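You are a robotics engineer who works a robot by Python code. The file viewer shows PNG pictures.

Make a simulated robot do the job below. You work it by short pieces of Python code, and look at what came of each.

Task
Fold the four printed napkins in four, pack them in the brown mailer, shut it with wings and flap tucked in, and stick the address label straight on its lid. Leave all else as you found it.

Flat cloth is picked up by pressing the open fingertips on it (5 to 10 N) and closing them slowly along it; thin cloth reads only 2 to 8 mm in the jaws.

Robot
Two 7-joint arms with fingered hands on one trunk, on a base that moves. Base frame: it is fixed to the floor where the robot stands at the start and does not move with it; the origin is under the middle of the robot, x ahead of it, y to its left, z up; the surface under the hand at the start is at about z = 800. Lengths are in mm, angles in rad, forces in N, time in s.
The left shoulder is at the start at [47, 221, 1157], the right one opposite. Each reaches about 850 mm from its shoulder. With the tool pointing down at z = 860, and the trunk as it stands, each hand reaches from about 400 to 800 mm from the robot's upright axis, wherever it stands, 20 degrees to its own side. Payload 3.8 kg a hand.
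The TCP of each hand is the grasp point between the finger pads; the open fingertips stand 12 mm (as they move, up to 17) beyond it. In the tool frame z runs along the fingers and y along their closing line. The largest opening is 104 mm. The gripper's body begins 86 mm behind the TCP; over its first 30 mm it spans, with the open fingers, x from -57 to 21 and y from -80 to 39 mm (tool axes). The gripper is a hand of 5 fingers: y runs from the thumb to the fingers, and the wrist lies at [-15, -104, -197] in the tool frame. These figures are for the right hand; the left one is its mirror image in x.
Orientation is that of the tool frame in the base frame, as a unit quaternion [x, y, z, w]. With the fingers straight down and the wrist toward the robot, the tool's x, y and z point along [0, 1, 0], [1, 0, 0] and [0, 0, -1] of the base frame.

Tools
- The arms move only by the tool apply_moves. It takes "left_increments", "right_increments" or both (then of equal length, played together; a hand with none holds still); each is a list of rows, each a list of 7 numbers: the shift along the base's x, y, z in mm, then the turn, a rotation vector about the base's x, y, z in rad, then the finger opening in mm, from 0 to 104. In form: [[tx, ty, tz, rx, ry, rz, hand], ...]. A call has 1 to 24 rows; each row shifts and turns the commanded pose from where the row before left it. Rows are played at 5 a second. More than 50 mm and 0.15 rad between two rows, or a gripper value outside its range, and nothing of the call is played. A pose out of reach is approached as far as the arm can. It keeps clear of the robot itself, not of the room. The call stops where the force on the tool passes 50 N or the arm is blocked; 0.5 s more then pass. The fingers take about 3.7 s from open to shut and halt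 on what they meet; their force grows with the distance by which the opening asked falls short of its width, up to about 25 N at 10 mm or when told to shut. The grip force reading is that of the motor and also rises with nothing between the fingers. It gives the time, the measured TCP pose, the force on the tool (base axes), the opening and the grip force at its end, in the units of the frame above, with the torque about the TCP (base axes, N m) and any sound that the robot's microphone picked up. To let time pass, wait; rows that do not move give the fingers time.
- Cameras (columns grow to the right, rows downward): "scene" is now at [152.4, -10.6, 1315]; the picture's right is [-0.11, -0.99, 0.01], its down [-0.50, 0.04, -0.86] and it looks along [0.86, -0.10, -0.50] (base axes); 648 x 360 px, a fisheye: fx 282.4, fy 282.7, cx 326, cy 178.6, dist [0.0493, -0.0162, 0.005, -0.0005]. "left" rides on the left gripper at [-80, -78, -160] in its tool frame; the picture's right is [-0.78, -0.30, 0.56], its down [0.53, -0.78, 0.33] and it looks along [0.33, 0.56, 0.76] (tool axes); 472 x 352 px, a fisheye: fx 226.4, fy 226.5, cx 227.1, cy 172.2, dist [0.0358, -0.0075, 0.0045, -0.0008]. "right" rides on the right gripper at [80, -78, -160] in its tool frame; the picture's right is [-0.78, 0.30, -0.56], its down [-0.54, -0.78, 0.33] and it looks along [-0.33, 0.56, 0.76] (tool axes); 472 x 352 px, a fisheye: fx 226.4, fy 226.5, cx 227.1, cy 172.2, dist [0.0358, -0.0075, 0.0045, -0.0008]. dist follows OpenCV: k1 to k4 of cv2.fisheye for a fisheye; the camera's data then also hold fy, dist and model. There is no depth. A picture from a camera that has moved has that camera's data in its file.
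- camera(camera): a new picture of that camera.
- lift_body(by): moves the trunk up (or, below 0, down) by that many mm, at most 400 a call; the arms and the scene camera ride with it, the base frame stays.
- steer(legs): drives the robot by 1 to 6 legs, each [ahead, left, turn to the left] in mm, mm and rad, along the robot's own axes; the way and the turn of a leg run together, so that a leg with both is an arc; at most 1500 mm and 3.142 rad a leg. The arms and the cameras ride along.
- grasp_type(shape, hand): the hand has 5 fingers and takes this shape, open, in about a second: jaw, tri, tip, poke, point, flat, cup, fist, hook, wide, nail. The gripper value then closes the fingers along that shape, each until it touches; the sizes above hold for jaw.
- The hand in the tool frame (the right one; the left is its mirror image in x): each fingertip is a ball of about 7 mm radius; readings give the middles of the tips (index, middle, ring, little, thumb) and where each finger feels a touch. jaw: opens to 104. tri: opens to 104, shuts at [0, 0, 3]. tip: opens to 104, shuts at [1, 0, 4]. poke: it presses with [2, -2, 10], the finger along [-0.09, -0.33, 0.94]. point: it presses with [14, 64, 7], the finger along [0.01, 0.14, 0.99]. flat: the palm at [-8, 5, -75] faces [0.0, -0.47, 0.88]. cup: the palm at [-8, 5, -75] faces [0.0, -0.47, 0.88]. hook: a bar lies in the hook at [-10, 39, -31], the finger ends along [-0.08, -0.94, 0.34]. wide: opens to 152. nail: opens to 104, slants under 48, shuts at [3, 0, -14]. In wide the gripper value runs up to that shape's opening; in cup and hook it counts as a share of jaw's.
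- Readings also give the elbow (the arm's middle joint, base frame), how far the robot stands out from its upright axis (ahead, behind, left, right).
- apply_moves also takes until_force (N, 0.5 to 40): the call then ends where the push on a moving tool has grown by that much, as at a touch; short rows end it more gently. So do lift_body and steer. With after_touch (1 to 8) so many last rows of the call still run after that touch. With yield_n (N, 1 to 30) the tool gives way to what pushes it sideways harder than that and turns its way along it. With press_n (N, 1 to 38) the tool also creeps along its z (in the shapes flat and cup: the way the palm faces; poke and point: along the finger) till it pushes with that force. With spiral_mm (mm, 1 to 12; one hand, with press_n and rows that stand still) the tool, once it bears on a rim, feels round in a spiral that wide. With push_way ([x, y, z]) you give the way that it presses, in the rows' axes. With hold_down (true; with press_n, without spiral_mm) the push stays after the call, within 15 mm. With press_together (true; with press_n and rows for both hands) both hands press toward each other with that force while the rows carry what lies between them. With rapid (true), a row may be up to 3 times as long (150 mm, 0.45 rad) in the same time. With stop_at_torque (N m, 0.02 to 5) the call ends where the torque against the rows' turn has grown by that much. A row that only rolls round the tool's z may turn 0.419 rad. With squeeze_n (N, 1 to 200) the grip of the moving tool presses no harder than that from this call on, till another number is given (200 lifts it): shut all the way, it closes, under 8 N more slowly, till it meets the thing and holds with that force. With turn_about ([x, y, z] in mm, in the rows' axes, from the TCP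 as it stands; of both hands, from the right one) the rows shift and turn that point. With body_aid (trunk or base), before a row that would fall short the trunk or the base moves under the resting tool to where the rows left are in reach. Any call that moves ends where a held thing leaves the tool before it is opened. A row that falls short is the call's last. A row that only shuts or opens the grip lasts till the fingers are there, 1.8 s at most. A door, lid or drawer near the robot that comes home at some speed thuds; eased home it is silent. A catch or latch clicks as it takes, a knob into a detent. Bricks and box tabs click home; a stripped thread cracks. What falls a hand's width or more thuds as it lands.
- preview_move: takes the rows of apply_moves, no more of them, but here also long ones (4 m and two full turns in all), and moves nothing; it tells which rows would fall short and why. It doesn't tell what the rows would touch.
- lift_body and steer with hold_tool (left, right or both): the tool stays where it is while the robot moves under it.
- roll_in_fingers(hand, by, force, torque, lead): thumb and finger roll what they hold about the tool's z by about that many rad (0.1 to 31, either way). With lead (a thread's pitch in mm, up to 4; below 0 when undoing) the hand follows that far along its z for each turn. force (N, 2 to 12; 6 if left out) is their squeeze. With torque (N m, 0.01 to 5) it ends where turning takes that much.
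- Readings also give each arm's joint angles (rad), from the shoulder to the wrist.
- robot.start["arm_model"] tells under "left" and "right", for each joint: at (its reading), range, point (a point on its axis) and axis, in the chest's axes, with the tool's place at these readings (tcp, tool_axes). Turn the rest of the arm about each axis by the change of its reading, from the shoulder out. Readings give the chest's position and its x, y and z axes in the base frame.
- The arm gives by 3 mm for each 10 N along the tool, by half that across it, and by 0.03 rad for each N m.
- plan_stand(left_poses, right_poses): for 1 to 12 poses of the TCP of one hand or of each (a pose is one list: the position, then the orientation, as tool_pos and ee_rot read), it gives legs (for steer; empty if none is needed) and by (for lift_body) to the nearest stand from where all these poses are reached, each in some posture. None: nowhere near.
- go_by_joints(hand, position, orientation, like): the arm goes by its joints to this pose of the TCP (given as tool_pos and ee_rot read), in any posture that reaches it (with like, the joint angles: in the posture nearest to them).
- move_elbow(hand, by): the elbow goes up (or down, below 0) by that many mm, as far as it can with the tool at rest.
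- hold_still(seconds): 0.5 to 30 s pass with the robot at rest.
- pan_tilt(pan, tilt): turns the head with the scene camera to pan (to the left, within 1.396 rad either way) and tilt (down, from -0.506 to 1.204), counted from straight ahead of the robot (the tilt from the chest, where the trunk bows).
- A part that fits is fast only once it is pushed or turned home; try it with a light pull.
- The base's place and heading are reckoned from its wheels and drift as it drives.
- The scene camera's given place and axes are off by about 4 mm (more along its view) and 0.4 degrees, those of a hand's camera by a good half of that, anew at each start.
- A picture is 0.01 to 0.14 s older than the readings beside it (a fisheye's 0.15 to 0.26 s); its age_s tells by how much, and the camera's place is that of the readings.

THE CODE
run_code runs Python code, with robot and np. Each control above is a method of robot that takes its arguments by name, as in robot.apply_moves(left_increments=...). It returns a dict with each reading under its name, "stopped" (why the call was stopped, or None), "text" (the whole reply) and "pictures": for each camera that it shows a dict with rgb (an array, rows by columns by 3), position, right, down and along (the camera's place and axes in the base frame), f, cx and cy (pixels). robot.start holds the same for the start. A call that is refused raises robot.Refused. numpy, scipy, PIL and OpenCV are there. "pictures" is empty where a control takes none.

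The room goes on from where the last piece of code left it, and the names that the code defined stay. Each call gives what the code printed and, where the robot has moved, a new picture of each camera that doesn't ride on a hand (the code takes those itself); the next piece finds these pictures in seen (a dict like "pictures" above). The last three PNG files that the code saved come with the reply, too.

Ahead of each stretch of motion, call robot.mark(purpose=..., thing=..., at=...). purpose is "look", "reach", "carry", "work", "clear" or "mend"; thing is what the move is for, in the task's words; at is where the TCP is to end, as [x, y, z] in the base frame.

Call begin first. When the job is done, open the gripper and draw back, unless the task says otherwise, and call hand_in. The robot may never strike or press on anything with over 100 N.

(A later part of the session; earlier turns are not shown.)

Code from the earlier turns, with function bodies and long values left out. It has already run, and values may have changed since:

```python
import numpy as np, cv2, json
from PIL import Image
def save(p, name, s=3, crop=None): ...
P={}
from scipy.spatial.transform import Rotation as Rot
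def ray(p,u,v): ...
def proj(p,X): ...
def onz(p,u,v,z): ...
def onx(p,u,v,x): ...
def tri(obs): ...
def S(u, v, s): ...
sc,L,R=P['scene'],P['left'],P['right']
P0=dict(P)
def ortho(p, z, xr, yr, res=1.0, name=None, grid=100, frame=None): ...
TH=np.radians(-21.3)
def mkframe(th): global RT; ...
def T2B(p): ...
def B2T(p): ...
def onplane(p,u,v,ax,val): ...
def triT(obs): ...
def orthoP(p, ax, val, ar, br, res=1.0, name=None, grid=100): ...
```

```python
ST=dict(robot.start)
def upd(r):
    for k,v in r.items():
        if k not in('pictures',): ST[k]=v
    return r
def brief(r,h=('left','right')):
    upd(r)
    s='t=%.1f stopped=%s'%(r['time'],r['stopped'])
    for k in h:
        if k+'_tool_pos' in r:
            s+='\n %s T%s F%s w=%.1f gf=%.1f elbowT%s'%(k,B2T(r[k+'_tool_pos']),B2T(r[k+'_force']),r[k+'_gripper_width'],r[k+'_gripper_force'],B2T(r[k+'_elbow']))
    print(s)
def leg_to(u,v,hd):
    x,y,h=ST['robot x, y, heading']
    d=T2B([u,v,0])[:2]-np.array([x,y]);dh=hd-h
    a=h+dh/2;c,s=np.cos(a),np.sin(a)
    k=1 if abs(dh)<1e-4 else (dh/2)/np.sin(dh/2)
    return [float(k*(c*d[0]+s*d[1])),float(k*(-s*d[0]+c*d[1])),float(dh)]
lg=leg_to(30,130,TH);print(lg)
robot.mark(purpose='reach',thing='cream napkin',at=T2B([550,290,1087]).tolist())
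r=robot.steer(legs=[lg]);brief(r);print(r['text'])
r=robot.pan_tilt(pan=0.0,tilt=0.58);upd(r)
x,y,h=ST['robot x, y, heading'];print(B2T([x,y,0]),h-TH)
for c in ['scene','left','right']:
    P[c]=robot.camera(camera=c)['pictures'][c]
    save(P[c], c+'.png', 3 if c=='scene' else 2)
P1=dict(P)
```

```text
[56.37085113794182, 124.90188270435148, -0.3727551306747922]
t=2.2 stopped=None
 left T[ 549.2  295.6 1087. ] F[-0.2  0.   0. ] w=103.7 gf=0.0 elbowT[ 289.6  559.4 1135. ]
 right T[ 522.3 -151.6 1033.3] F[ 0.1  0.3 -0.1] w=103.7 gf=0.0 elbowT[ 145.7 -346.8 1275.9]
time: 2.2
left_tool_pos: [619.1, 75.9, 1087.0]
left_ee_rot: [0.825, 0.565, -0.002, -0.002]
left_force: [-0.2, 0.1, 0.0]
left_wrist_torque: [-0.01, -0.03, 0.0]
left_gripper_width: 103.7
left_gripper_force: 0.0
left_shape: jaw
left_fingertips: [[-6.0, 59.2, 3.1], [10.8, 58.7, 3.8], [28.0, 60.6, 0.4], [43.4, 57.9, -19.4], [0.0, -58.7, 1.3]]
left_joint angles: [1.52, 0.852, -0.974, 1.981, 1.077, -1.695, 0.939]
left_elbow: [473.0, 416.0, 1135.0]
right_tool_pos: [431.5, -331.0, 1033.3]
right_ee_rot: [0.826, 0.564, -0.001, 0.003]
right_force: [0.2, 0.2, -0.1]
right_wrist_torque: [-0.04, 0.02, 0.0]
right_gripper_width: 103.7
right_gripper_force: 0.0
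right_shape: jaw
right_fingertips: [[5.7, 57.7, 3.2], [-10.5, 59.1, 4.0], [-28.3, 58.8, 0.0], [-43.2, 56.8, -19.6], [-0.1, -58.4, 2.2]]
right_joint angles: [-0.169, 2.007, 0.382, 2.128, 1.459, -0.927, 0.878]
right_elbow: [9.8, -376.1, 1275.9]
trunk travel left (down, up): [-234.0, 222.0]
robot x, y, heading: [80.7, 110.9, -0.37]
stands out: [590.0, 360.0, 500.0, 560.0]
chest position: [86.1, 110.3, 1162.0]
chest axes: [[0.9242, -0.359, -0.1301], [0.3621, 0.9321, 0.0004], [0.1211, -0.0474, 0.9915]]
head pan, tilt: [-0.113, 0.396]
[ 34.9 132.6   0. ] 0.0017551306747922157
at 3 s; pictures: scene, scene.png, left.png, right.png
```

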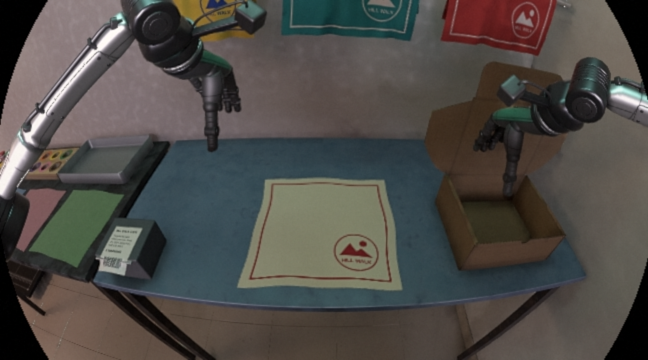

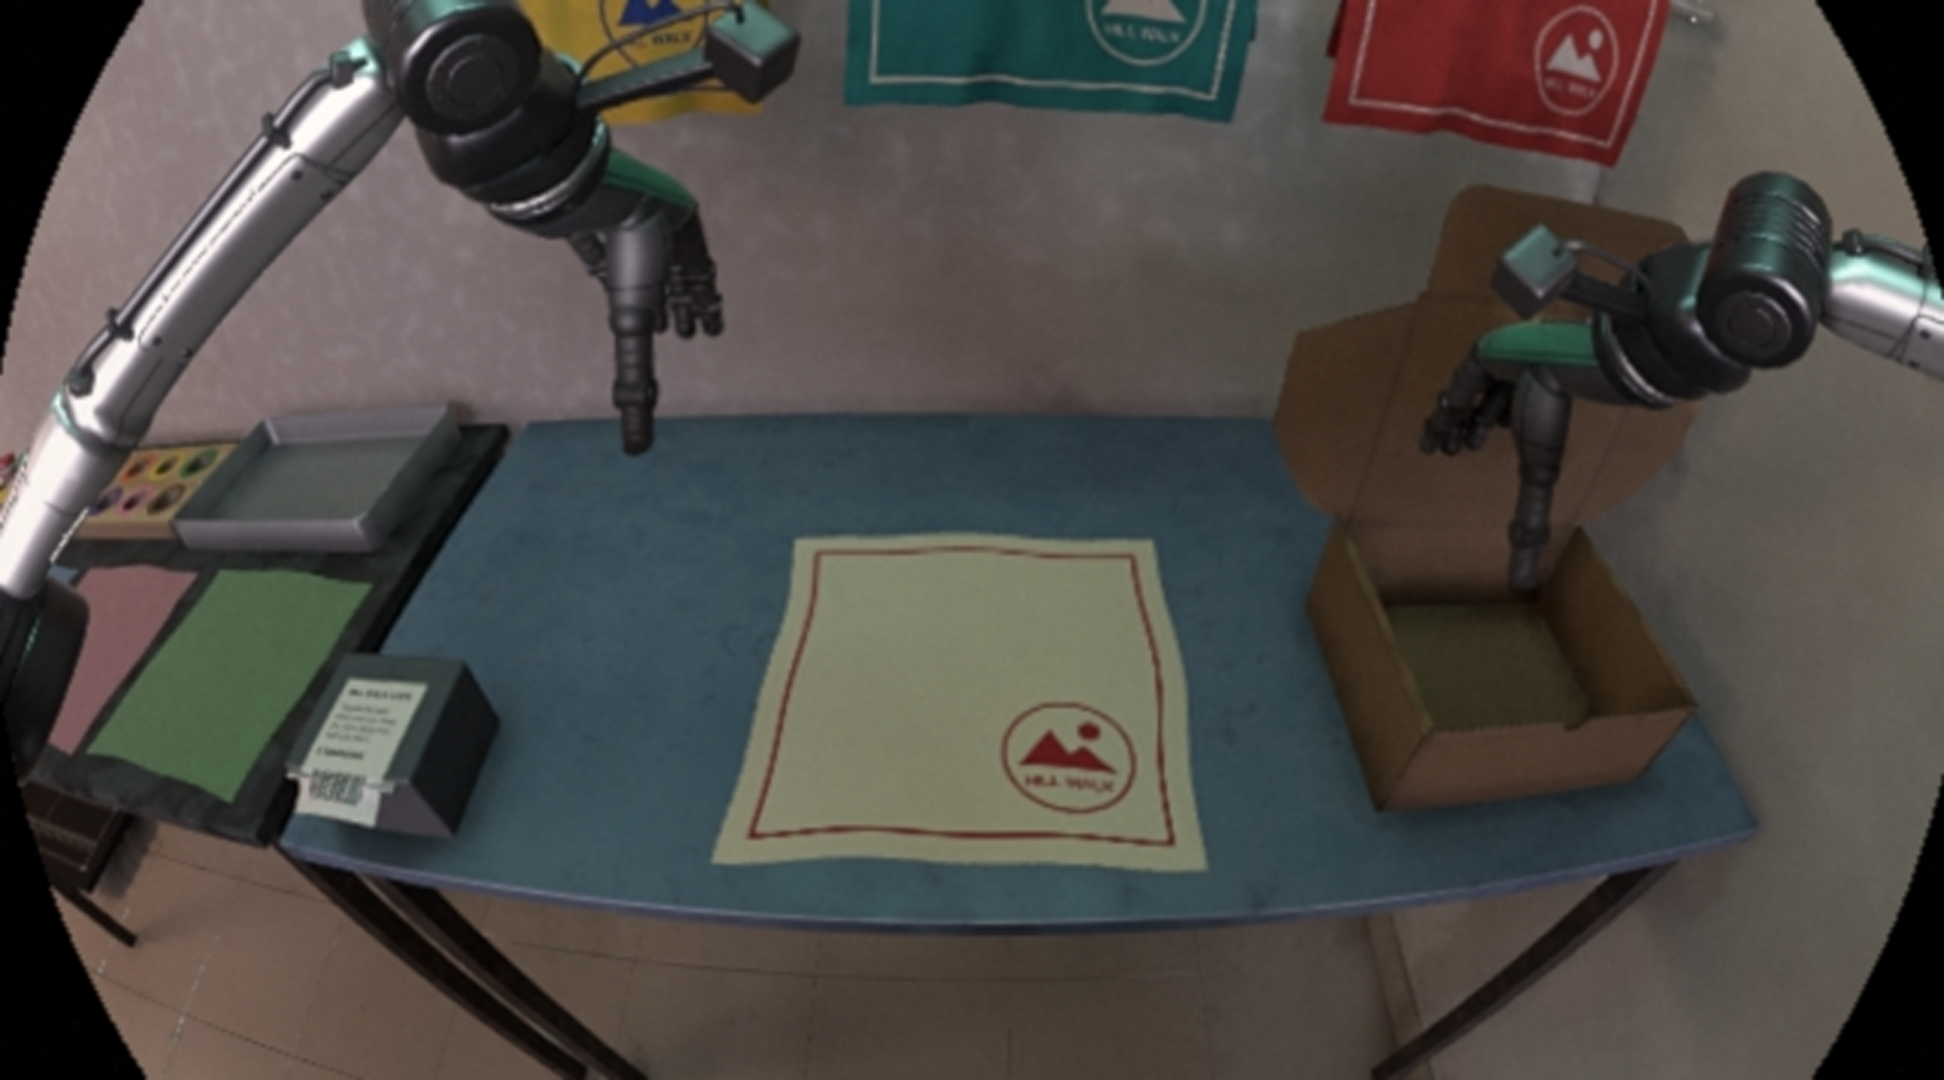

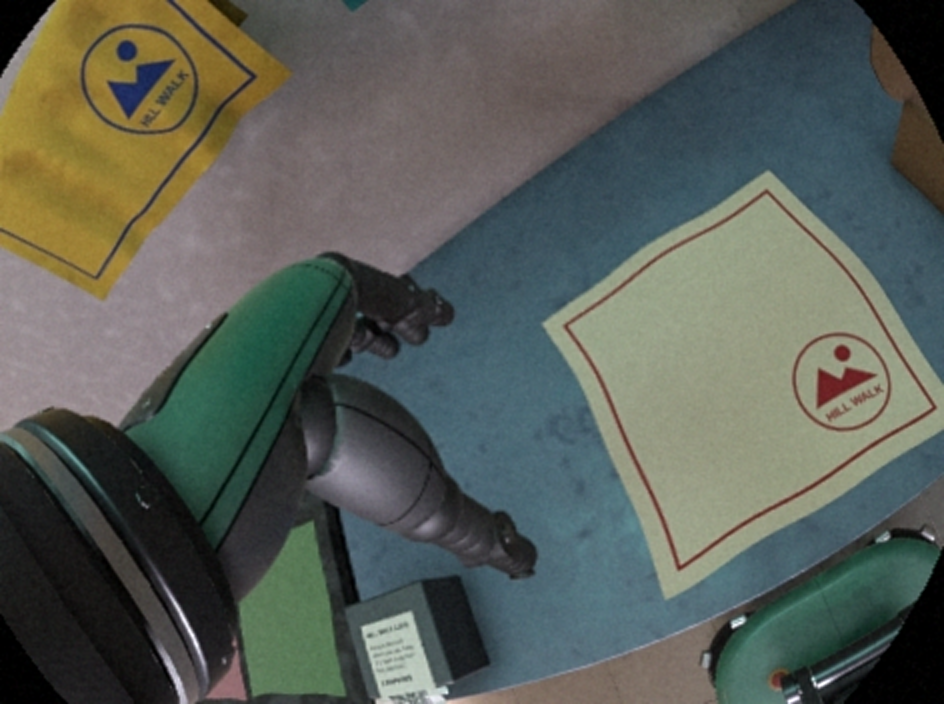

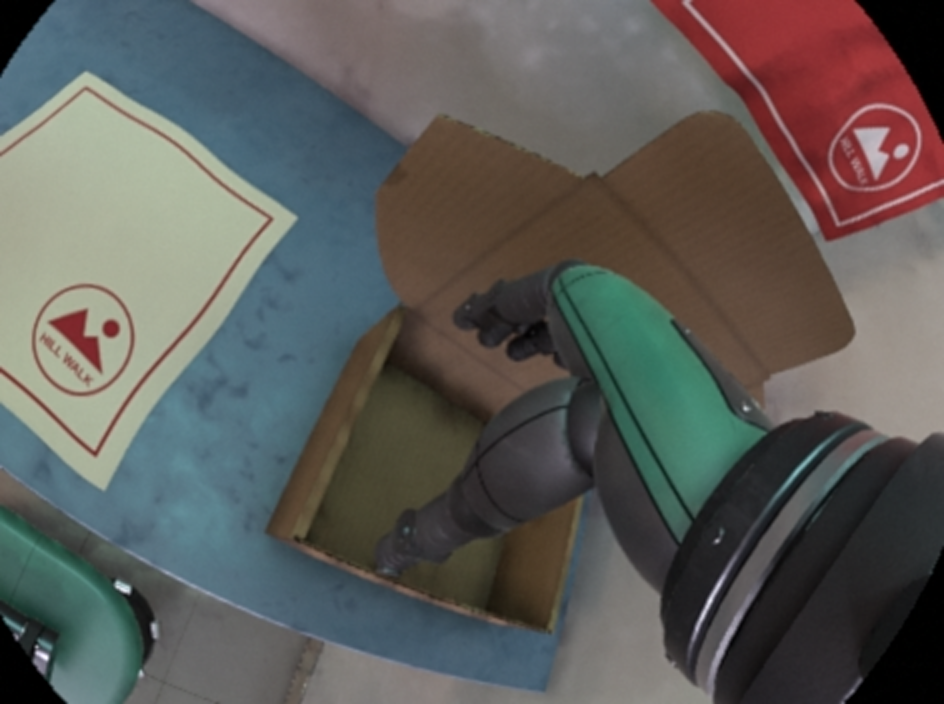

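```python
sc,L,R=P['scene'],P['left'],P['right']
print('FL',triT([(sc,*S(795,539,3)),(L,*S(543,323,2)),(R,*S(86,71,2))]))
print('FR',triT([(sc,*S(1154,540,3)),(L,*S(769,171,2)),(R,*S(298,217,2))]))
print('NL',triT([(sc,*S(711,863,3)),(L,*S(667,599,2))]))
print('NR',triT([(sc,*S(1208,871,3)),(R,*S(105,490,2))]))
print('lid top-left crease',triT([(sc,*S(1423,295,3)),(R,*S(598,176,2))]))
print('wing L top corner',triT([(sc,*S(1297,334,3)),(R,*S(440,115,2))]))
print('flap TL',triT([(sc,*S(1470,186,3)),(R,*S(722,112,2))]))
print('flap TR',triT([(sc,*S(1682,228,3)),(R,*S(855,335,2))]))
print('hinge L',triT([(sc,*S(1341,524,3)),(R,*S(402,305,2))]))
print('box FL top',triT([(sc,*S(1433,730,3)),(R,*S(297,543,2))]))
print('box FR top',triT([(sc,*S(1697,706,3)),(R,*S(552,632,2))]))
print('box FL bot',triT([(sc,*S(1378,810,3)),(R,*S(266,531,2))]))
print('table FR',triT([(sc,*S(1757,823,3)),(R,*S(546,690,2))]))
print('red BR',triT([(sc,*S(1616,167,3)),(R,*S(828,241,2))]))
print('red BL',triT([(sc,*S(1325,121,3)),(P0['right'],*S(784,186,2)),(P0['scene'],*S(1414,316,3))]))
print('yel BR',triT([(sc,*S(762,113,3)),(L,*S(291,73,2))]))
print('yel BL',triT([(P0['left'],*S(227,71,2)),(L,*S(103,300,2)),(P0['scene'],*S(616,245,3))]))
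print('teal BL',triT([(sc,*S(845,104,3)),(L,*S(352,11,2))]))
print('teal BR',triT([(sc,*S(1232,122,3)),(P0['right'],*S(720,107,2))]))
a=orthoP(sc,2,802,(380,800),(-60,360),0.6,None,50)
b=orthoP(L,2,802,(380,800),(-60,360),0.6,None,50)
c=orthoP(R,2,802,(380,800),(-60,360),0.6,None,50)
Image.fromarray(np.hstack([a,b,c])).save('o1.png')
```

```text
FL (array([749. , 298. , 803.2]), array([4. , 3. , 1.8]))
FR (array([743.2, -22.8, 809.1]), array([2. , 2.1, 2.1]))
NL (array([424.5, 303.9, 812.7]), array([2.3, 2.3]))
NR (array([429. , -15.3, 795.7]), array([0.4, 0.4]))
lid top-left crease (array([ 674.2, -164.3, 1088.7]), array([0.4, 0.4]))
wing L top corner (array([ 668. ,  -75.5, 1055.2]), array([0.2, 0.2]))
flap TL (array([ 667.2, -172.8, 1169.2]), array([1.7, 1.7]))
flap TR (array([ 659.1, -358.5, 1171.4]), array([0.6, 0.6]))
hinge L (array([ 660.9, -146.5,  898.5]), array([0.8, 0.8]))
box FL top (array([ 461.2, -149. ,  897.4]), array([1.1, 1.1]))
box FR top (array([ 464.1, -396.1,  889.8]), array([0.5, 0.5]))
box FL bot (array([ 464.4, -147.1,  799.3]), array([0.1, 0.1]))
table FR (array([ 400.3, -508.8,  798.6]), array([1.4, 1.4]))
red BR (array([ 822.4, -419.2, 1171.5]), array([0.9, 0.9]))
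red BL (array([ 829.9, -133.4, 1165.4]), array([0.3, 1.1, 0.9]))
yel BR (array([ 810.2,  295. , 1165.8]), array([0.2, 0.2]))
yel BL (array([ 799.7,  571.6, 1180. ]), array([1.2, 0.9, 2. ]))
teal BL (array([ 814.2,  233.3, 1167.7]), array([0.6, 0.6]))
teal BR (array([ 828. ,  -57.1, 1156.7]), array([0.8, 0.8]))
at 3 s; pictures: none, as the robot has not moved
```

View /workdir/runs/start0/o1.png

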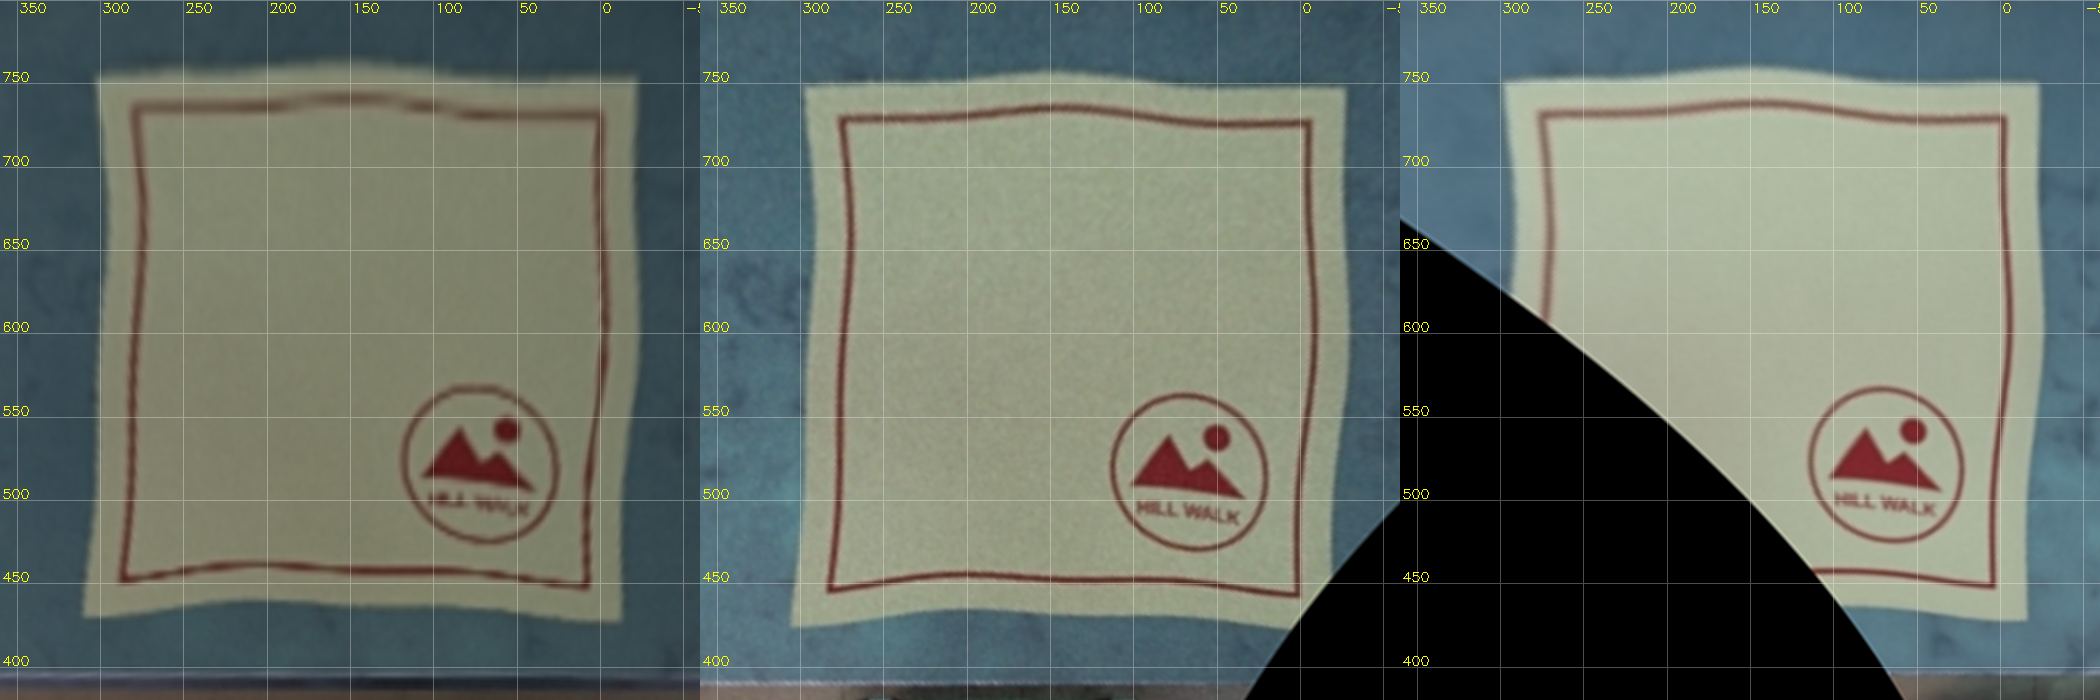

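```python
AM=robot.start['arm_model']
def rv(v): return Rot.from_rotvec(v).as_matrix()
def fk_chest(h,q):
    m=AM[h];Rm=np.eye(3);t=np.zeros(3);pts=[]
    for i in range(7):
        p=np.array(m['point'][i]);a=np.array(m['axis'][i]);a=a/np.linalg.norm(a)
        pts.append(Rm@p+t)
        Ri=rv(a*(q[i]-m['at'][i]))
        t=Rm@(p-Ri@p)+t;Rm=Rm@Ri
    return Rm@np.array(m['tcp'])+t,Rm@np.array(m['tool_axes']).T,np.array(pts)
def chestT(du=0,dv=0,dz=0,dh=0):
    C=RT.T@np.array(ST['chest axes']).T;c=B2T(ST['chest position'])
    x,y,_=ST['robot x, y, heading'];b=B2T([x,y,0]);Z=rv([0,0,dh])
    return Z@C,b+Z@(c-b)+np.array([du,dv,dz])
def fkT(h,q,ch=None):
    C,c=ch or chestT();p,Rm,pts=fk_chest(h,q);return C@p+c,C@Rm,pts@C.T+c
from scipy.optimize import least_squares
def ik(h,p,Rm,q0=None,ch=None,w=1.0,elb=None):
    ch=ch or chestT();q0=np.array(ST[h+'_joint angles'] if q0 is None else q0);rg=np.array(AM[h]['range'])
    def f(q):
        a,b,pts=fkT(h,q,ch)
        e=[a-p,200*Rot.from_matrix(b@Rm.T).as_rotvec(),w*(q-q0)]
        if elb is not None: e.append([0.03*(pts[3][2]-elb)])
        return np.concatenate(e)
    s=least_squares(f,np.clip(q0,rg[:,0]+.031,rg[:,1]-.031),bounds=(rg[:,0]+.03,rg[:,1]-.03))
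    a,b,pts=fkT(h,s.x,ch)
    return s.x,np.linalg.norm(a-p),np.linalg.norm(Rot.from_matrix(b@Rm.T).as_rotvec()),pts
STD=np.array([[0,1,0],[1,0,0],[0,0,-1]],float).T  # in table frame
def Ru(d): return rv([np.radians(d),0,0])
def Rv(d): return rv([0,np.radians(d),0])
def Rz(d): return rv([0,0,np.radians(d)])
def cur(h): return B2T(ST[h+'_tool_pos']),RT.T@Rot.from_quat(ST[h+'_ee_rot']).as_matrix()
GW={'left':104.,'right':104.}
from scipy.spatial.transform import Slerp
def seg_n(a,b,v=45,w=0.14):
    return max(1,int(np.ceil(np.linalg.norm(b[0]-a[0])/v-1e-6)),int(np.ceil(np.linalg.norm(Rot.from_matrix(b[1]@a[1].T).as_rotvec())/w-1e-6)))
def interp(a,b,n):
    d=Rot.from_matrix(b[1]@a[1].T).as_rotvec()
    return [(a[0]+(b[0]-a[0])*k/n,rv(d*k/n)@a[1],a[2]+(b[2]-a[2])*k/n) for k in range(1,n+1)]
def plan(wp,v=45,w=0.14,start=None):
    # wp: {hand:[(pos,R,grip[,n]),...]} -> {hand:[poses]} incl. start
    hs=list(wp);out={h:[(start[h] if start else (*cur(h),GW[h]))] for h in hs}
    for i in range(len(wp[hs[0]])):
        tg={}
        for h in hs:
            a=out[h][-1];b=wp[h][i]
            tg[h]=(a[0] if b[0] is None else np.array(b[0],float),a[1] if b[1] is None else b[1],a[2] if b[2] is None else float(b[2]))
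        n=max(max(seg_n(out[h][-1],tg[h],v,w),wp[h][i][3] if len(wp[h][i])>3 else 1) for h in hs)
        for h in hs: out[h]+=interp(out[h][-1],tg[h],n)
    return out
def torows(ps):
    return [[*map(float,T2B(b[0]-a[0])),*map(float,T2B(Rot.from_matrix(b[1]@a[1].T).as_rotvec())),float(np.clip(b[2],0,152))] for a,b in zip(ps[:-1],ps[1:])]
def run(pl,quiet=False,**kw):
    rows={h:torows(pl[h]) for h in pl};n=len(next(iter(rows.values())))
    k=int(np.ceil(n/24));sz=int(np.ceil(n/k))
    for i in range(0,n,sz):
        r=robot.apply_moves(**{h+'_increments':rows[h][i:i+sz] for h in rows},**kw);upd(r)
        for h in rows: GW[h]=rows[h][min(n,i+sz)-1][6]
        if r['stopped']: break
    if not quiet: brief(r,list(pl))
    return r
def go(v=45,w=0.14,kw={},**wp): return run(plan(wp,v,w),**kw)
def prev(pl):
    rows={h:torows(pl[h]) for h in pl};n=len(next(iter(rows.values())))
    if n>24:
        idx=np.unique(np.round(np.linspace(0,n,25)).astype(int));rows={h:torows([pl[h][i] for i in idx]) for h in pl}
    r=robot.preview_move(**{h+'_increments':rows[h] for h in rows});print(n,'rows:',r['text']);return r
def mark(purpose,thing,at): robot.mark(purpose=purpose,thing=thing,at=[float(x) for x in T2B(at)])
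def snap(*cs):
    for c in cs or ['scene','left','right']: P[c]=robot.camera(camera=c)['pictures'][c]
def track(h,ps,ch=None,q=None,step=1,show=True,elb=None):
    q=np.array(ST[h+'_joint angles']) if q is None else q
    for i,p in enumerate(ps):
        q,e,er,pts=ik(h,p[0],p[1],q,ch,elb=elb)
        if show and (i%step==0 or i==len(ps)-1): print(i,p[0],'q',np.round(q,2).tolist(),'e %.1f %.2f'%(e,er),'elb',pts[3],'wr',pts[5])
    return q
for h in ['left','right']:
    a,b,pts=fkT(h,ST[h+'_joint angles']);print(a,cur(h)[0],pts, np.linalg.norm(pts[3]-pts[1]),np.linalg.norm(pts[5]-pts[3]))
pl=plan({'right':[((589,5,830),STD,60),((589,5,980),STD,0),((620,5,830),STD,0),((560,140,880),Rz(-90)@STD,60),((560,140,815),None,60),((560,140,1050),None,0),((562,-170,1050),None,0),((562,-330,830),None,0)]})
track('right',pl['right'],step=3);prev(pl);
```

```text
[ 549.   295.9 1086.8] [ 549.5  295.8 1086.8] [[  79.6  286.4 1157. ]
 [  79.5  355.4 1157. ]
 [ 136.2  421.4 1146.7]
 [ 289.6  559.3 1135.4]
 [ 357.2  489.3 1184.5]
 [ 445.9  311.  1284.8]
 [ 478.7  310.9 1240.7]] 293.5553778870295 329.2687024017374
[ 522.4 -151.6 1034. ] [ 522.4 -151.5 1033.2] [[  80.   -17.7 1157. ]
 [  80.1  -86.8 1157. ]
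 [  91.1 -166.2 1192.5]
 [ 146.  -346.7 1276.4]
 [ 245.4 -302.6 1269.2]
 [ 417.2 -165.6 1230.9]
 [ 450.5 -165.9 1187.1]] 293.45826306852666 329.25863195492315
0 [ 522.4 -151.5 1033.2] q [-0.17, 2.01, 0.38, 2.13, 1.46, -0.93, 0.88] e 0.0 0.00 elb [ 146.2 -346.6 1276.4] wr [ 417.2 -165.4 1230.1]
3 [555.7 -73.2 931.6] q [-0.64, 2.33, 0.55, 2.06, 1.14, -0.73, 1.38] e 0.0 0.00 elb [ 246.1 -288.7 1290.3] wr [ 450.9  -87.7 1128.7]
6 [589.   5. 830.] q [-1.12, 2.54, 0.8, 1.82, 0.88, -0.78, 1.62] e 3.2 0.01 elb [ 326.1 -235.3 1216.3] wr [ 482.6  -14.6 1028.6]
9 [589.    5.  942.5] q [-0.89, 2.48, 0.87, 1.89, 1.19, -0.89, 1.39] e 0.0 0.00 elb [ 297.9 -248.9 1268.3] wr [ 484.5  -10.  1139.8]
12 [604.5   5.  905. ] q [-0.99, 2.52, 0.85, 1.81, 1.12, -0.84, 1.43] e 0.0 0.00 elb [ 313.8 -238.4 1249.2] wr [ 500.   -10.  1102.3]
15 [615.   16.2 834.2] q [-1.12, 2.54, 0.83, 1.78, 0.92, -0.8, 1.68] e 20.6 0.07 elb [ 326.3 -234.8 1217. ] wr [ 495.1  -14.6 1039.7]
18 [600.   50.  846.7] q [-1.12, 2.54, 0.92, 1.87, 0.99, -1.04, 2.0] e 42.8 0.18 elb [ 326.6 -233.3 1219.4] wr [ 473.5   16.5 1063.2]
21 [585.   83.8 859.2] q [-1.12, 2.54, 1.01, 1.91, 1.13, -1.21, 2.29] e 65.9 0.32 elb [ 326.7 -232.1 1221.7] wr [ 462.2   36.6 1088. ]
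24 [570.  117.5 871.7] q [-1.12, 2.54, 1.09, 1.92, 1.33, -1.31, 2.59] e 87.7 0.44 elb [ 326.7 -231.2 1223.8] wr [ 458.8   48.9 1111.8]
27 [560.  140.  847.5] q [-1.12, 2.54, 1.06, 1.92, 1.46, -1.26, 2.82] e 108.2 0.53 elb [ 326.7 -231.5 1223. ] wr [ 458.    45.5 1102.8]
30 [560.  140.  893.3] q [-1.12, 2.54, 1.16, 1.91, 1.49, -1.38, 2.79] e 98.1 0.51 elb [ 326.6 -230.4 1225.8] wr [ 460.7   56.5 1135.8]
33 [ 560.   140.  1010.8] q [-1.12, 2.54, 1.42, 1.86, 1.54, -1.65, 2.73] e 86.8 0.48 elb [ 325.4 -228.7 1233.2] wr [ 461.4   71.1 1227. ]
36 [ 560.6   51.4 1050. ] q [-1.12, 2.54, 1.48, 1.76, 1.51, -1.91, 2.61] e 52.3 0.29 elb [ 324.9 -228.5 1235. ] wr [ 484.4   58.7 1257.8]
39 [ 561.4  -81.4 1050. ] q [-1.0, 2.54, 1.25, 1.59, 1.51, -1.98, 2.4] e 5.0 0.04 elb [ 315.9 -229.6 1257.5] wr [ 537.7   13.5 1248.4]
42 [ 562.  -192.9 1018.6] q [-0.99, 2.32, 1.14, 1.62, 1.37, -1.89, 2.23] e 0.0 0.00 elb [ 282.1 -282.6 1240.5] wr [ 546.9  -88.4 1215.8]
45 [ 562.  -261.4  924.3] q [-1.12, 2.19, 1.04, 1.61, 1.23, -1.68, 2.2] e 0.0 0.00 elb [ 266.4 -308.6 1203.8] wr [ 546.9 -157.  1121.5]
48 [ 562. -330.  830.] q [-1.12, 2.25, 0.7, 1.45, 1.27, -1.32, 2.2] e 0.0 0.00 elb [ 275.6 -301.8 1197.5] wr [ 546.9 -225.5 1027.3]
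48 rows: right hand would fall short: row 7, 8, 9, 10, 11, 12, 13, 14, 15, 16, 17, 18, 19, 20 (row 7: joint 1, 2 at its end (1 is at the shoulder); short by 11.0 mm and 0.0 rad; another posture of the arm reaches the last pose; with body_aid the robot looks for a place from which the rows are in reach)
right fingertips at the last pose, as now bent (base frame): [[388.0, -568.0, 827.0], [372.0, -563.0, 826.0], [356.0, -556.0, 830.0], [343.0, -549.0, 849.0], [425.0, -457.0, 828.0]]
at 3 s; pictures: scene
```

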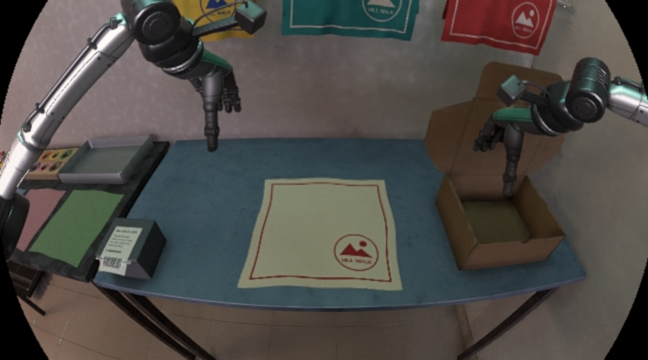

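```python
qL=np.array(ST['left_joint angles']);qR=np.array(ST['right_joint angles'])
# mirrored-left posture for the right arm
for tgt in [(575,5,900),(560,5,950)]:
  for elb in [1000,1080]:
    q,e,er,pts=ik('right',np.array(tgt,float),STD,qL,elb=elb,w=0.3);print(tgt,np.round(q,2).tolist(),round(e,1),pts[3])
    for s in np.linspace(0,1,7):
        a,b,p=fkT('right',qR+(q-qR)*s);print('   ',a,b[:,2].round(2).tolist(),'elb',p[3],'wr',p[5])
q0=ik('right',np.array((575,5,900.)),STD,qL,elb=1060,w=0.3)[0]
track('right',pl['right'][5:],q=q0,step=3)
```

```text
(575, 5, 900) [0.92, 0.67, -0.84, 1.93, 0.55, -1.51, 0.87] 0.0 [ 267.  -250.1 1000.5]
    [ 522.4 -151.6 1034. ] [0.0, -0.0, -1.0] elb [ 146.  -346.7 1276.4] wr [ 417.2 -165.6 1230.9]
    [ 521.5 -222.5 1013.1] [0.02, 0.02, -1.0] elb [ 117.2 -371.  1220. ] wr [ 411.5 -224.  1207.9]
    [ 519.2 -249.7  971.7] [0.01, 0.07, -1.0] elb [ 110.2 -378.7 1155.2] wr [ 412.7 -249.6 1168.5]
    [ 526.2 -231.4  926.2] [-0.02, 0.11, -0.99] elb [ 126.4 -369.3 1092.3] wr [ 426.1 -237.3 1126.2]
    [ 542.9 -174.4  893.3] [-0.05, 0.12, -0.99] elb [ 162.9 -343.3 1041. ] wr [ 448.1 -188.1 1095.5]
    [562.2 -90.9 883.8] [-0.05, 0.09, -0.99] elb [ 212.8 -302.7 1009.1] wr [ 467.5 -108.6 1085.7]
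    [575.   5. 900.] [0.0, -0.0, -1.0] elb [ 267.  -250.1 1000.5] wr [ 470.5  -10.  1097.3]
(575, 5, 900) [1.3, 0.83, -1.29, 1.93, 0.75, -1.34, 1.11] 0.0 [ 285.4 -281.8 1079.9]
    [ 522.4 -151.6 1034. ] [0.0, -0.0, -1.0] elb [ 146.  -346.7 1276.4] wr [ 417.2 -165.6 1230.9]
    [ 519.6 -222.1 1013.6] [0.02, 0.06, -1.0] elb [ 113.7 -369.7 1227.5] wr [ 410.  -227.4 1208.5]
    [ 518.1 -241.9  972.8] [0.01, 0.14, -0.99] elb [ 107.6 -378.7 1169.6] wr [ 411.5 -252.  1169.2]
    [ 527.9 -213.   930. ] [-0.02, 0.21, -0.98] elb [ 128.9 -373.2 1115.9] wr [ 427.4 -234.8 1128.6]
    [ 545.6 -148.7  901.3] [-0.05, 0.22, -0.97] elb [ 172.6 -354.  1078.4] wr [ 451.2 -180.  1101.7]
    [562.7 -69.3 892.4] [-0.06, 0.15, -0.99] elb [ 228.8 -322.7 1065.5] wr [ 469.3  -99.5 1093.4]
    [575.   5. 900.] [0.0, -0.0, -1.0] elb [ 285.4 -281.8 1079.9] wr [ 470.5  -10.  1097.3]
(560, 5, 950) [0.93, 0.63, -0.72, 2.01, 0.57, -1.67, 0.83] 0.0 [ 273.8 -242.2 1000.6]
    [ 522.4 -151.6 1034. ] [0.0, -0.0, -1.0] elb [ 146.  -346.7 1276.4] wr [ 417.2 -165.6 1230.9]
    [ 517.9 -218.5 1017.4] [0.02, 0.01, -1.0] elb [ 116.8 -371.3 1218.8] wr [ 408.9 -219.5 1212.8]
    [ 513.8 -242.4  982.7] [0.0, 0.06, -1.0] elb [ 110.4 -378.7 1152.6] wr [ 408.5 -241.8 1180.1]
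    [ 519.6 -222.9  945.8] [-0.03, 0.1, -0.99] elb [ 128.  -368.1 1088.6] wr [ 420.5 -228.3 1146.4]
    [ 534.8 -167.1  922.9] [-0.05, 0.11, -0.99] elb [ 166.5 -340.4 1037.4] wr [ 440.5 -180.4 1125.4]
    [551.7 -86.8 923.9] [-0.05, 0.08, -1.0] elb [ 218.4 -297.5 1006.7] wr [ 456.9 -104.2 1125.8]
    [560.   5. 950.] [0.0, -0.0, -1.0] elb [ 273.8 -242.2 1000.6] wr [ 455.5  -10.  1147.3]
(560, 5, 950) [1.28, 0.83, -1.13, 2.01, 0.8, -1.48, 1.06] 0.0 [ 284.2 -283.  1080. ]
    [ 522.4 -151.6 1034. ] [0.0, -0.0, -1.0] elb [ 146.  -346.7 1276.4] wr [ 417.2 -165.6 1230.9]
    [ 516.5 -216.8 1019.2] [0.02, 0.05, -1.0] elb [ 113.9 -369.5 1228.2] wr [ 407.7 -221.6 1214.7]
    [ 513.  -234.3  986.7] [0.01, 0.13, -0.99] elb [ 107.6 -378.6 1171.1] wr [ 407.5 -243.3 1183.8]
    [ 520.9 -206.8  953.4] [-0.02, 0.19, -0.98] elb [ 128.4 -373.6 1117.8] wr [ 421.2 -227.  1152.7]
    [ 536.6 -146.4  934.1] [-0.05, 0.2, -0.98] elb [ 171.5 -354.9 1080.2] wr [ 442.3 -175.8 1134.8]
    [551.6 -70.  934. ] [-0.06, 0.14, -0.99] elb [ 227.4 -324.  1066.6] wr [ 457.8  -98.9 1135.1]
    [560.   5. 950.] [0.0, -0.0, -1.0] elb [ 284.2 -283.  1080. ] wr [ 455.5  -10.  1147.3]
0 [577.9 -21.1 863.9] q [1.14, 0.86, -1.19, 1.91, 0.67, -1.27, 1.04] e 0.0 0.00 elb [ 264.4 -290.3 1053.5] wr [ 473.3  -35.9 1061.1]
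3 [589.   5. 905.] q [1.22, 0.77, -1.16, 1.88, 0.72, -1.37, 1.02] e 0.0 0.00 elb [ 287.8 -270.9 1061.7] wr [ 484.5  -10.  1102.3]
6 [596.8   5.  942.5] q [1.28, 0.75, -1.13, 1.86, 0.78, -1.43, 0.99] e 0.0 0.00 elb [ 296.8 -266.9 1075. ] wr [ 492.3  -10.  1139.8]
9 [620.   5. 830.] q [1.14, 0.69, -1.23, 1.67, 0.62, -1.2, 1.01] e 0.0 0.00 elb [ 291.5 -251.1 1036.8] wr [ 515.5  -10.  1027.3]
12 [605.   38.8 842.5] q [1.15, 0.51, -1.23, 1.65, 0.46, -1.56, 1.41] e 0.0 0.00 elb [ 314.4 -204.9 1025.6] wr [ 502.7   64.8 1039.8]
15 [590.   72.5 855. ] q [1.17, 0.29, -1.21, 1.52, 0.4, -1.87, 1.73] e 0.0 0.00 elb [ 333.4 -143.1 1020. ] wr [ 505.5  135.7 1052.3]
18 [575.  106.2 867.5] q [1.43, 0.12, -1.49, 1.28, 0.81, -1.98, 2.24] e 0.0 0.00 elb [ 363.6  -91.7 1081.6] wr [ 521.1  197.  1064.8]
21 [560. 140. 880.] q [1.62, -0.1, -1.72, 0.97, 1.27, -1.98, 2.61] e 0.0 0.00 elb [ 366.1  -27.  1129.6] wr [ 544.9  244.5 1077.3]
24 [560.  140.  854.2] q [1.58, -0.12, -1.75, 0.93, 1.25, -1.94, 2.61] e 0.0 0.00 elb [ 363.6  -22.4 1116.9] wr [ 544.9  244.5 1051.4]
27 [560.  140.  971.7] q [1.92, -0.11, -1.88, 1.01, 1.61, -1.98, 2.59] e 0.0 0.00 elb [ 362.4  -26.5 1209.7] wr [ 544.9  244.5 1168.9]
30 [ 560.3   95.7 1050. ] q [2.19, -0.01, -2.03, 1.14, 1.85, -1.94, 2.51] e 0.0 0.00 elb [ 343.2  -57.3 1283.5] wr [ 545.2  200.2 1247.3]
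33 [ 561.1  -37.1 1050. ] q [2.29, 0.37, -2.12, 1.48, 1.75, -1.86, 2.44] e 0.0 0.00 elb [ 322.3 -168.1 1301.4] wr [ 546.    67.3 1247.3]
36 [ 562. -170. 1050.] q [2.39, 0.68, -2.25, 1.6, 1.59, -1.79, 2.25] e 0.0 0.00 elb [ 279.5 -251.5 1295.5] wr [ 546.9  -65.5 1247.3]
39 [ 562.  -238.6  955.7] q [2.28, 0.81, -2.37, 1.63, 1.43, -1.61, 2.25] e 0.0 0.00 elb [ 272.9 -284.3 1256.6] wr [ 546.9 -134.1 1153. ]
42 [ 562.  -307.1  861.4] q [2.11, 0.88, -2.46, 1.52, 1.31, -1.39, 2.22] e 0.0 0.00 elb [ 274.1 -298.9 1215.9] wr [ 546.9 -202.7 1058.7]
43 [ 562. -330.  830.] q [2.04, 0.88, -2.47, 1.45, 1.29, -1.3, 2.21] e 0.0 0.00 elb [ 277.2 -299.6 1201. ] wr [ 546.9 -225.5 1027.3]
at 3 s; pictures: none, as the robot has not moved
```

```python
def quatB(Rm): return Rot.from_matrix(RT@Rm).as_quat().tolist()
tgt=np.array((570,0,950.))
q,e,er,pts=ik('right',tgt,STD,qL,elb=1060,w=0.3)
mark('reach','cream napkin',(589,5,815))
r=robot.go_by_joints(hand='right',position=T2B(tgt).tolist(),orientation=quatB(STD),like=q.tolist());brief(r)
print(r['right_joint angles'])
r=go(left=[((586,265,840),STD,60)],right=[((589,5,840),STD,60)])
for h in ['left','right']: print(r[h+'_fingertips'],r[h+'_joint angles'])
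print(r['text'][-600:])
snap()
save(P['left'],'left.png',2);save(P['right'],'right.png',2)
```

```text
t=6.1 stopped=None
 left T[ 550.   296.  1086.3] F[-0.  -0.2  0.1] w=103.7 gf=0.1 elbowT[ 289.6  559.4 1135. ]
 right T[570.3   0.7 949.4] F[ 0.3 -0.3  0. ] w=103.7 gf=0.0 elbowT[ 283.1 -272.1 1054. ]
[1.161, 0.768, -0.981, 1.972, 0.737, -1.532, 0.969]
t=7.9 stopped=None
 left T[584.9 264.3 840. ] F[-0.1 -0.4  0.1] w=59.0 gf=0.1 elbowT[ 279.2  539.3 1044. ]
 right T[589.    3.5 840.3] F[0.  0.  0.2] w=58.8 gf=0.0 elbowT[ 270.5 -261.6 1017. ]
[[-6.4, 35.5, 3.5], [10.4, 37.7, 3.8], [26.5, 37.8, -0.4], [41.8, 40.3, -11.8], [-0.5, -36.5, 2.8]] [1.15, 0.773, -1.258, 1.833, 0.618, -1.248, 1.086]
[[5.6, 35.7, 4.0], [-11.5, 36.9, 3.9], [-26.8, 38.1, 0.2], [-42.6, 39.6, -12.4], [0.3, -36.2, 2.9]] [1.011, 0.728, -1.084, 1.824, 0.548, -1.3, 0.993]
11.5, 36.9, 3.9], [-26.8, 38.1, 0.2], [-42.6, 39.6, -12.4], [0.3, -36.2, 2.9]]
right_joint angles: [1.011, 0.728, -1.084, 1.824, 0.548, -1.3, 0.993]
right_elbow: [157.0, -342.0, 1017.0]
left joints allow a turn about the tool's z of: [2.793, -2.618]
right joints allow a turn about the tool's z of: [2.618, -2.618]
trunk travel left (down, up): [-234.0, 222.0]
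robot x, y, heading: [80.7, 110.9, -0.37]
stands out: [620.0, 360.0, 480.0, 470.0]
chest position: [86.4, 110.4, 1161.5]
chest axes: [[0.9241, -0.359, -0.1308], [0.3621, 0.9321, 0.0], [0.1219, -0.0474, 0.9914]]
head pan, tilt: [0.0, 0.579]
at 8 s; pictures: scene, left.png, right.png
```

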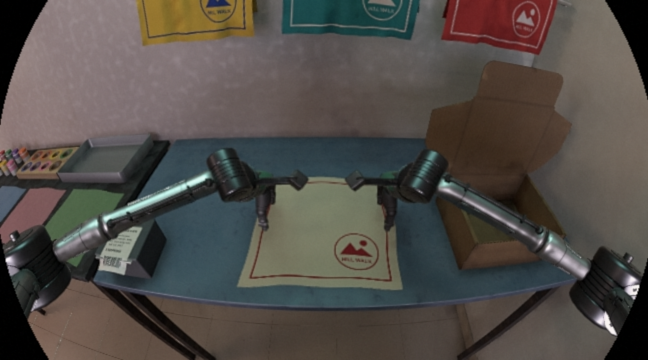

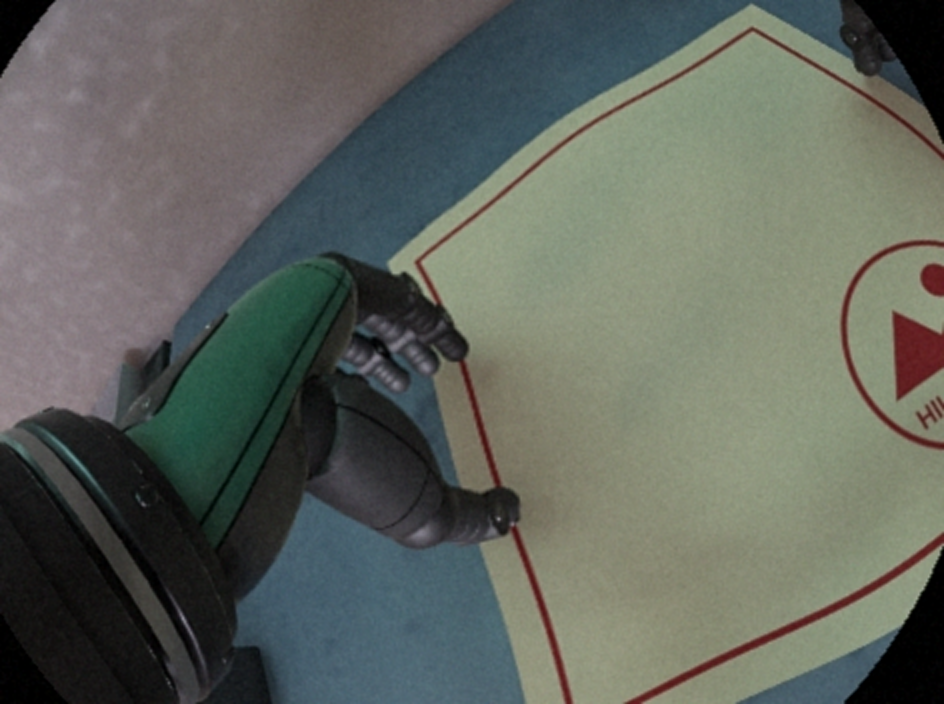

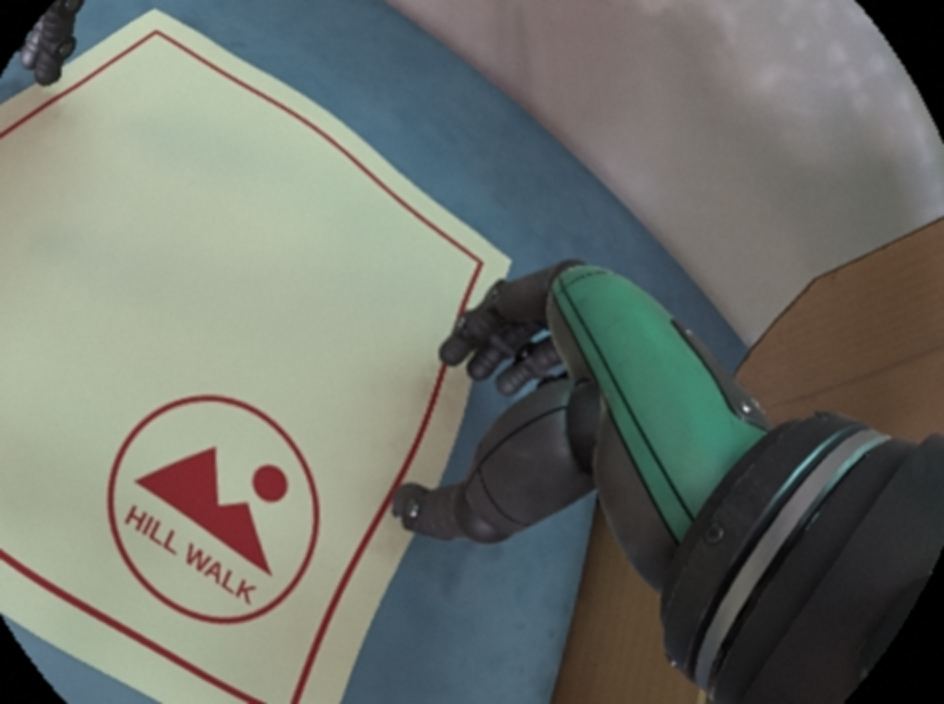

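```python
def tipsT(h):
    p,Rm=cur(h);return np.array(ST[h+'_fingertips'])@Rm.T+p
r=run(plan({'left':[((586,265,816),STD,60,3),((586,265,806),STD,60,5)],'right':[((589,5,816),STD,60,3),((589,5,806),STD,60,5)]}),until_force=2.5)
print(r['text'][:900])
snap()
a=orthoP(P['left'],2,802,(380,800),(-60,360),0.6,None,50)
b=orthoP(P['right'],2,802,(380,800),(-60,360),0.6,None,50)
Image.fromarray(np.hstack([a,b])).save('o1.png')
print(tipsT('left'),tipsT('right'))
```

```text
t=10.5 stopped=stopped in row 8 (right hand): the force on the tool changed by as much as was asked; the commanded pose now lies on the row's line, as far along as the tool got
 left T[586.8 265.6 809.7] F[-0.1 -0.   0.8] w=61.1 gf=0.1 elbowT[ 275.1  535.5 1033. ]
 right T[589.2   6.1 809.7] F[ 0.1 -0.2  1.2] w=60.6 gf=0.1 elbowT[ 267.3 -255.3 1005. ]
time: 10.5
left_tool_pos: [643.2, 34.3, 809.7]
left_ee_rot: [0.825, 0.565, -0.001, 0.0]
left_force: [-0.1, 0.0, 0.8]
left_wrist_torque: [0.0, -0.01, 0.0]
left_gripper_width: 61.1
left_gripper_force: 0.1
left_shape: jaw
left_fingertips: [[-6.4, 37.6, 3.6], [10.9, 37.5, 4.4], [26.5, 37.8, -0.4], [41.8, 40.3, -11.8], [0.2, -37.6, 3.1]]
left_joint angles: [1.103, 0.757, -1.274, 1.785, 0.565, -1.19, 1.094]
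left_elbow: [450.8, 399.0, 1033.0]
right_tool_pos: [551.2, -208.4, 809.7]
right_ee_rot: [0.826, 0.564, 0.0, 0.002]
right_force: [0.0, -0.2, 1.2]
right_wrist_torque: [0.0, 0.05, 0.0]
right_gripper_width: 60.6
right_gripper_force: 0.1
right_shape: jaw
right_fingertips: [[6.2, 36.8, 4.2], [-11.5, 36.9, 3.9], [-26.8, 38.1, 0.2], [-42.6, 39.6, -12.4], [-0.3, -37.6, 2.8]]
right_joint angles: [0.967, 0.707, -1.105, 1.777, 0.496, -1.244, 1.005]
right_elbow: [156.3, -335.0, 1005.0]
left joints allow
[[624.4 259.3 806.1]
 [624.3 276.6 805.2]
 [624.6 292.2 810. ]
 [627.  307.5 821.4]
 [549.2 265.7 806.6]] [[626.1  12.2 805.6]
 [626.2  -5.5 805.9]
 [627.3 -20.8 809.7]
 [628.8 -36.5 822.3]
 [551.7   5.8 806.8]]
at 10 s; pictures: scene, o1.png
```

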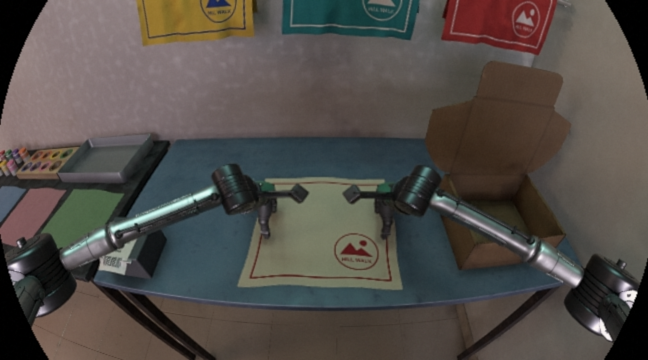

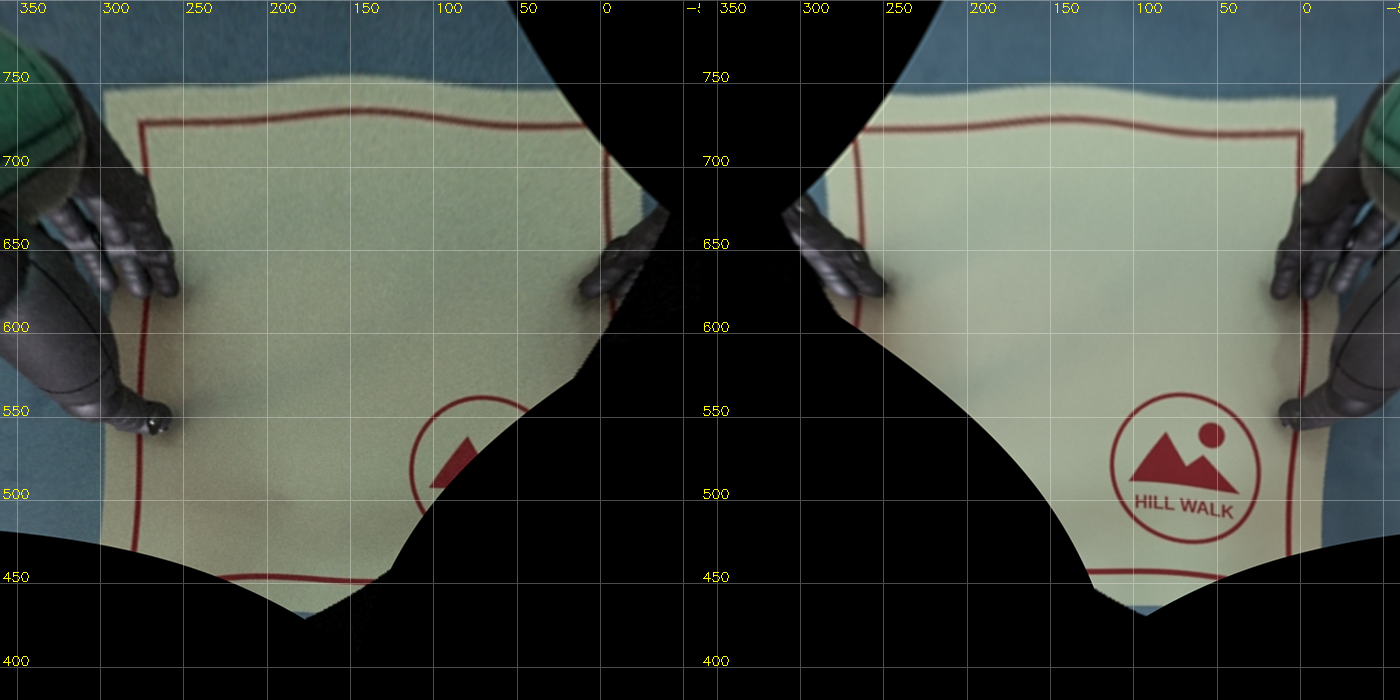

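```python
mark('work','cream napkin',(589,6,809))
rows=[[0,0,0,0,0,0,60]]*4+[[0,0,0,0,0,0,float(g)] for g in [54,48,42,36,30,24,18,12,6,0,0,0]]
r=robot.apply_moves(left_increments=rows,right_increments=rows,press_n=7);brief(r);GW['left']=GW['right']=0
print(r['text'])
snap()
save(P['left'],'left.png',2);save(P['right'],'right.png',2)
```

```text
t=15.8 stopped=None
 left T[587.  265.7 809.4] F[ 0.6 -0.4  8.7] w=7.8 gf=25.3 elbowT[ 275.3  535.6 1032.1]
 right T[589.2   6.9 808.3] F[0.8 2.1 7.1] w=8.6 gf=25.2 elbowT[ 266.9 -255.5 1004.1]
time: 15.8
left_tool_pos: [643.4, 34.3, 809.4]
left_ee_rot: [0.825, 0.565, 0.0, 0.005]
left_force: [0.4, -0.6, 8.7]
left_mean force: [0.16, -0.29, 6.71]
left_wrist_torque: [-0.1, -0.06, -0.01]
left_gripper_width: 7.8
left_gripper_force: 25.3
left_shape: jaw
left_fingertips: [[-6.4, 12.8, 3.8], [10.3, 10.3, 2.5], [27.5, 7.7, -0.5], [42.7, 8.9, -11.6], [-2.2, -1.1, -0.6]]
left_joint angles: [1.096, 0.757, -1.272, 1.784, 0.555, -1.182, 1.1]
left_elbow: [451.0, 399.0, 1032.1]
right_tool_pos: [551.5, -207.6, 808.3]
right_ee_rot: [0.826, 0.564, 0.002, 0.002]
right_force: [1.5, 1.7, 7.1]
right_mean force: [0.64, 0.11, 6.43]
right_wrist_torque: [-0.01, -0.06, 0.02]
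right_gripper_width: 8.6
right_gripper_force: 25.2
right_shape: jaw
right_fingertips: [[3.3, 9.9, 3.5], [-9.4, 11.4, 2.6], [-26.2, 8.5, 0.7], [-43.2, 9.1, -12.0], [1.3, -4.2, 0.2]]
right_touch: [[8.0, 10.8, 10.6], -, -, -, -]
right_joint angles: [0.962, 0.703, -1.103, 1.772, 0.494, -1.234, 1.004]
right_elbow: [155.9, -335.0, 1004.1]
left joints allow a turn about the tool's z of: [2.443, -2.443]
right joints allow a turn about the tool's z of: [2.443, -2.443]
trunk travel left (down, up): [-234.0, 223.0]
robot x, y, heading: [80.7, 110.9, -0.37]
stands out: [610.0, 360.0, 480.0, 470.0]
chest position: [85.3, 111.4, 1161.3]
chest axes: [[0.9244, -0.3589, -0.1295], [0.3619, 0.9322, -0.0004], [0.1208, -0.0465, 0.9916]]
head pan, tilt: [0.0, 0.579]
at 16 s; pictures: scene, left.png, right.png
```

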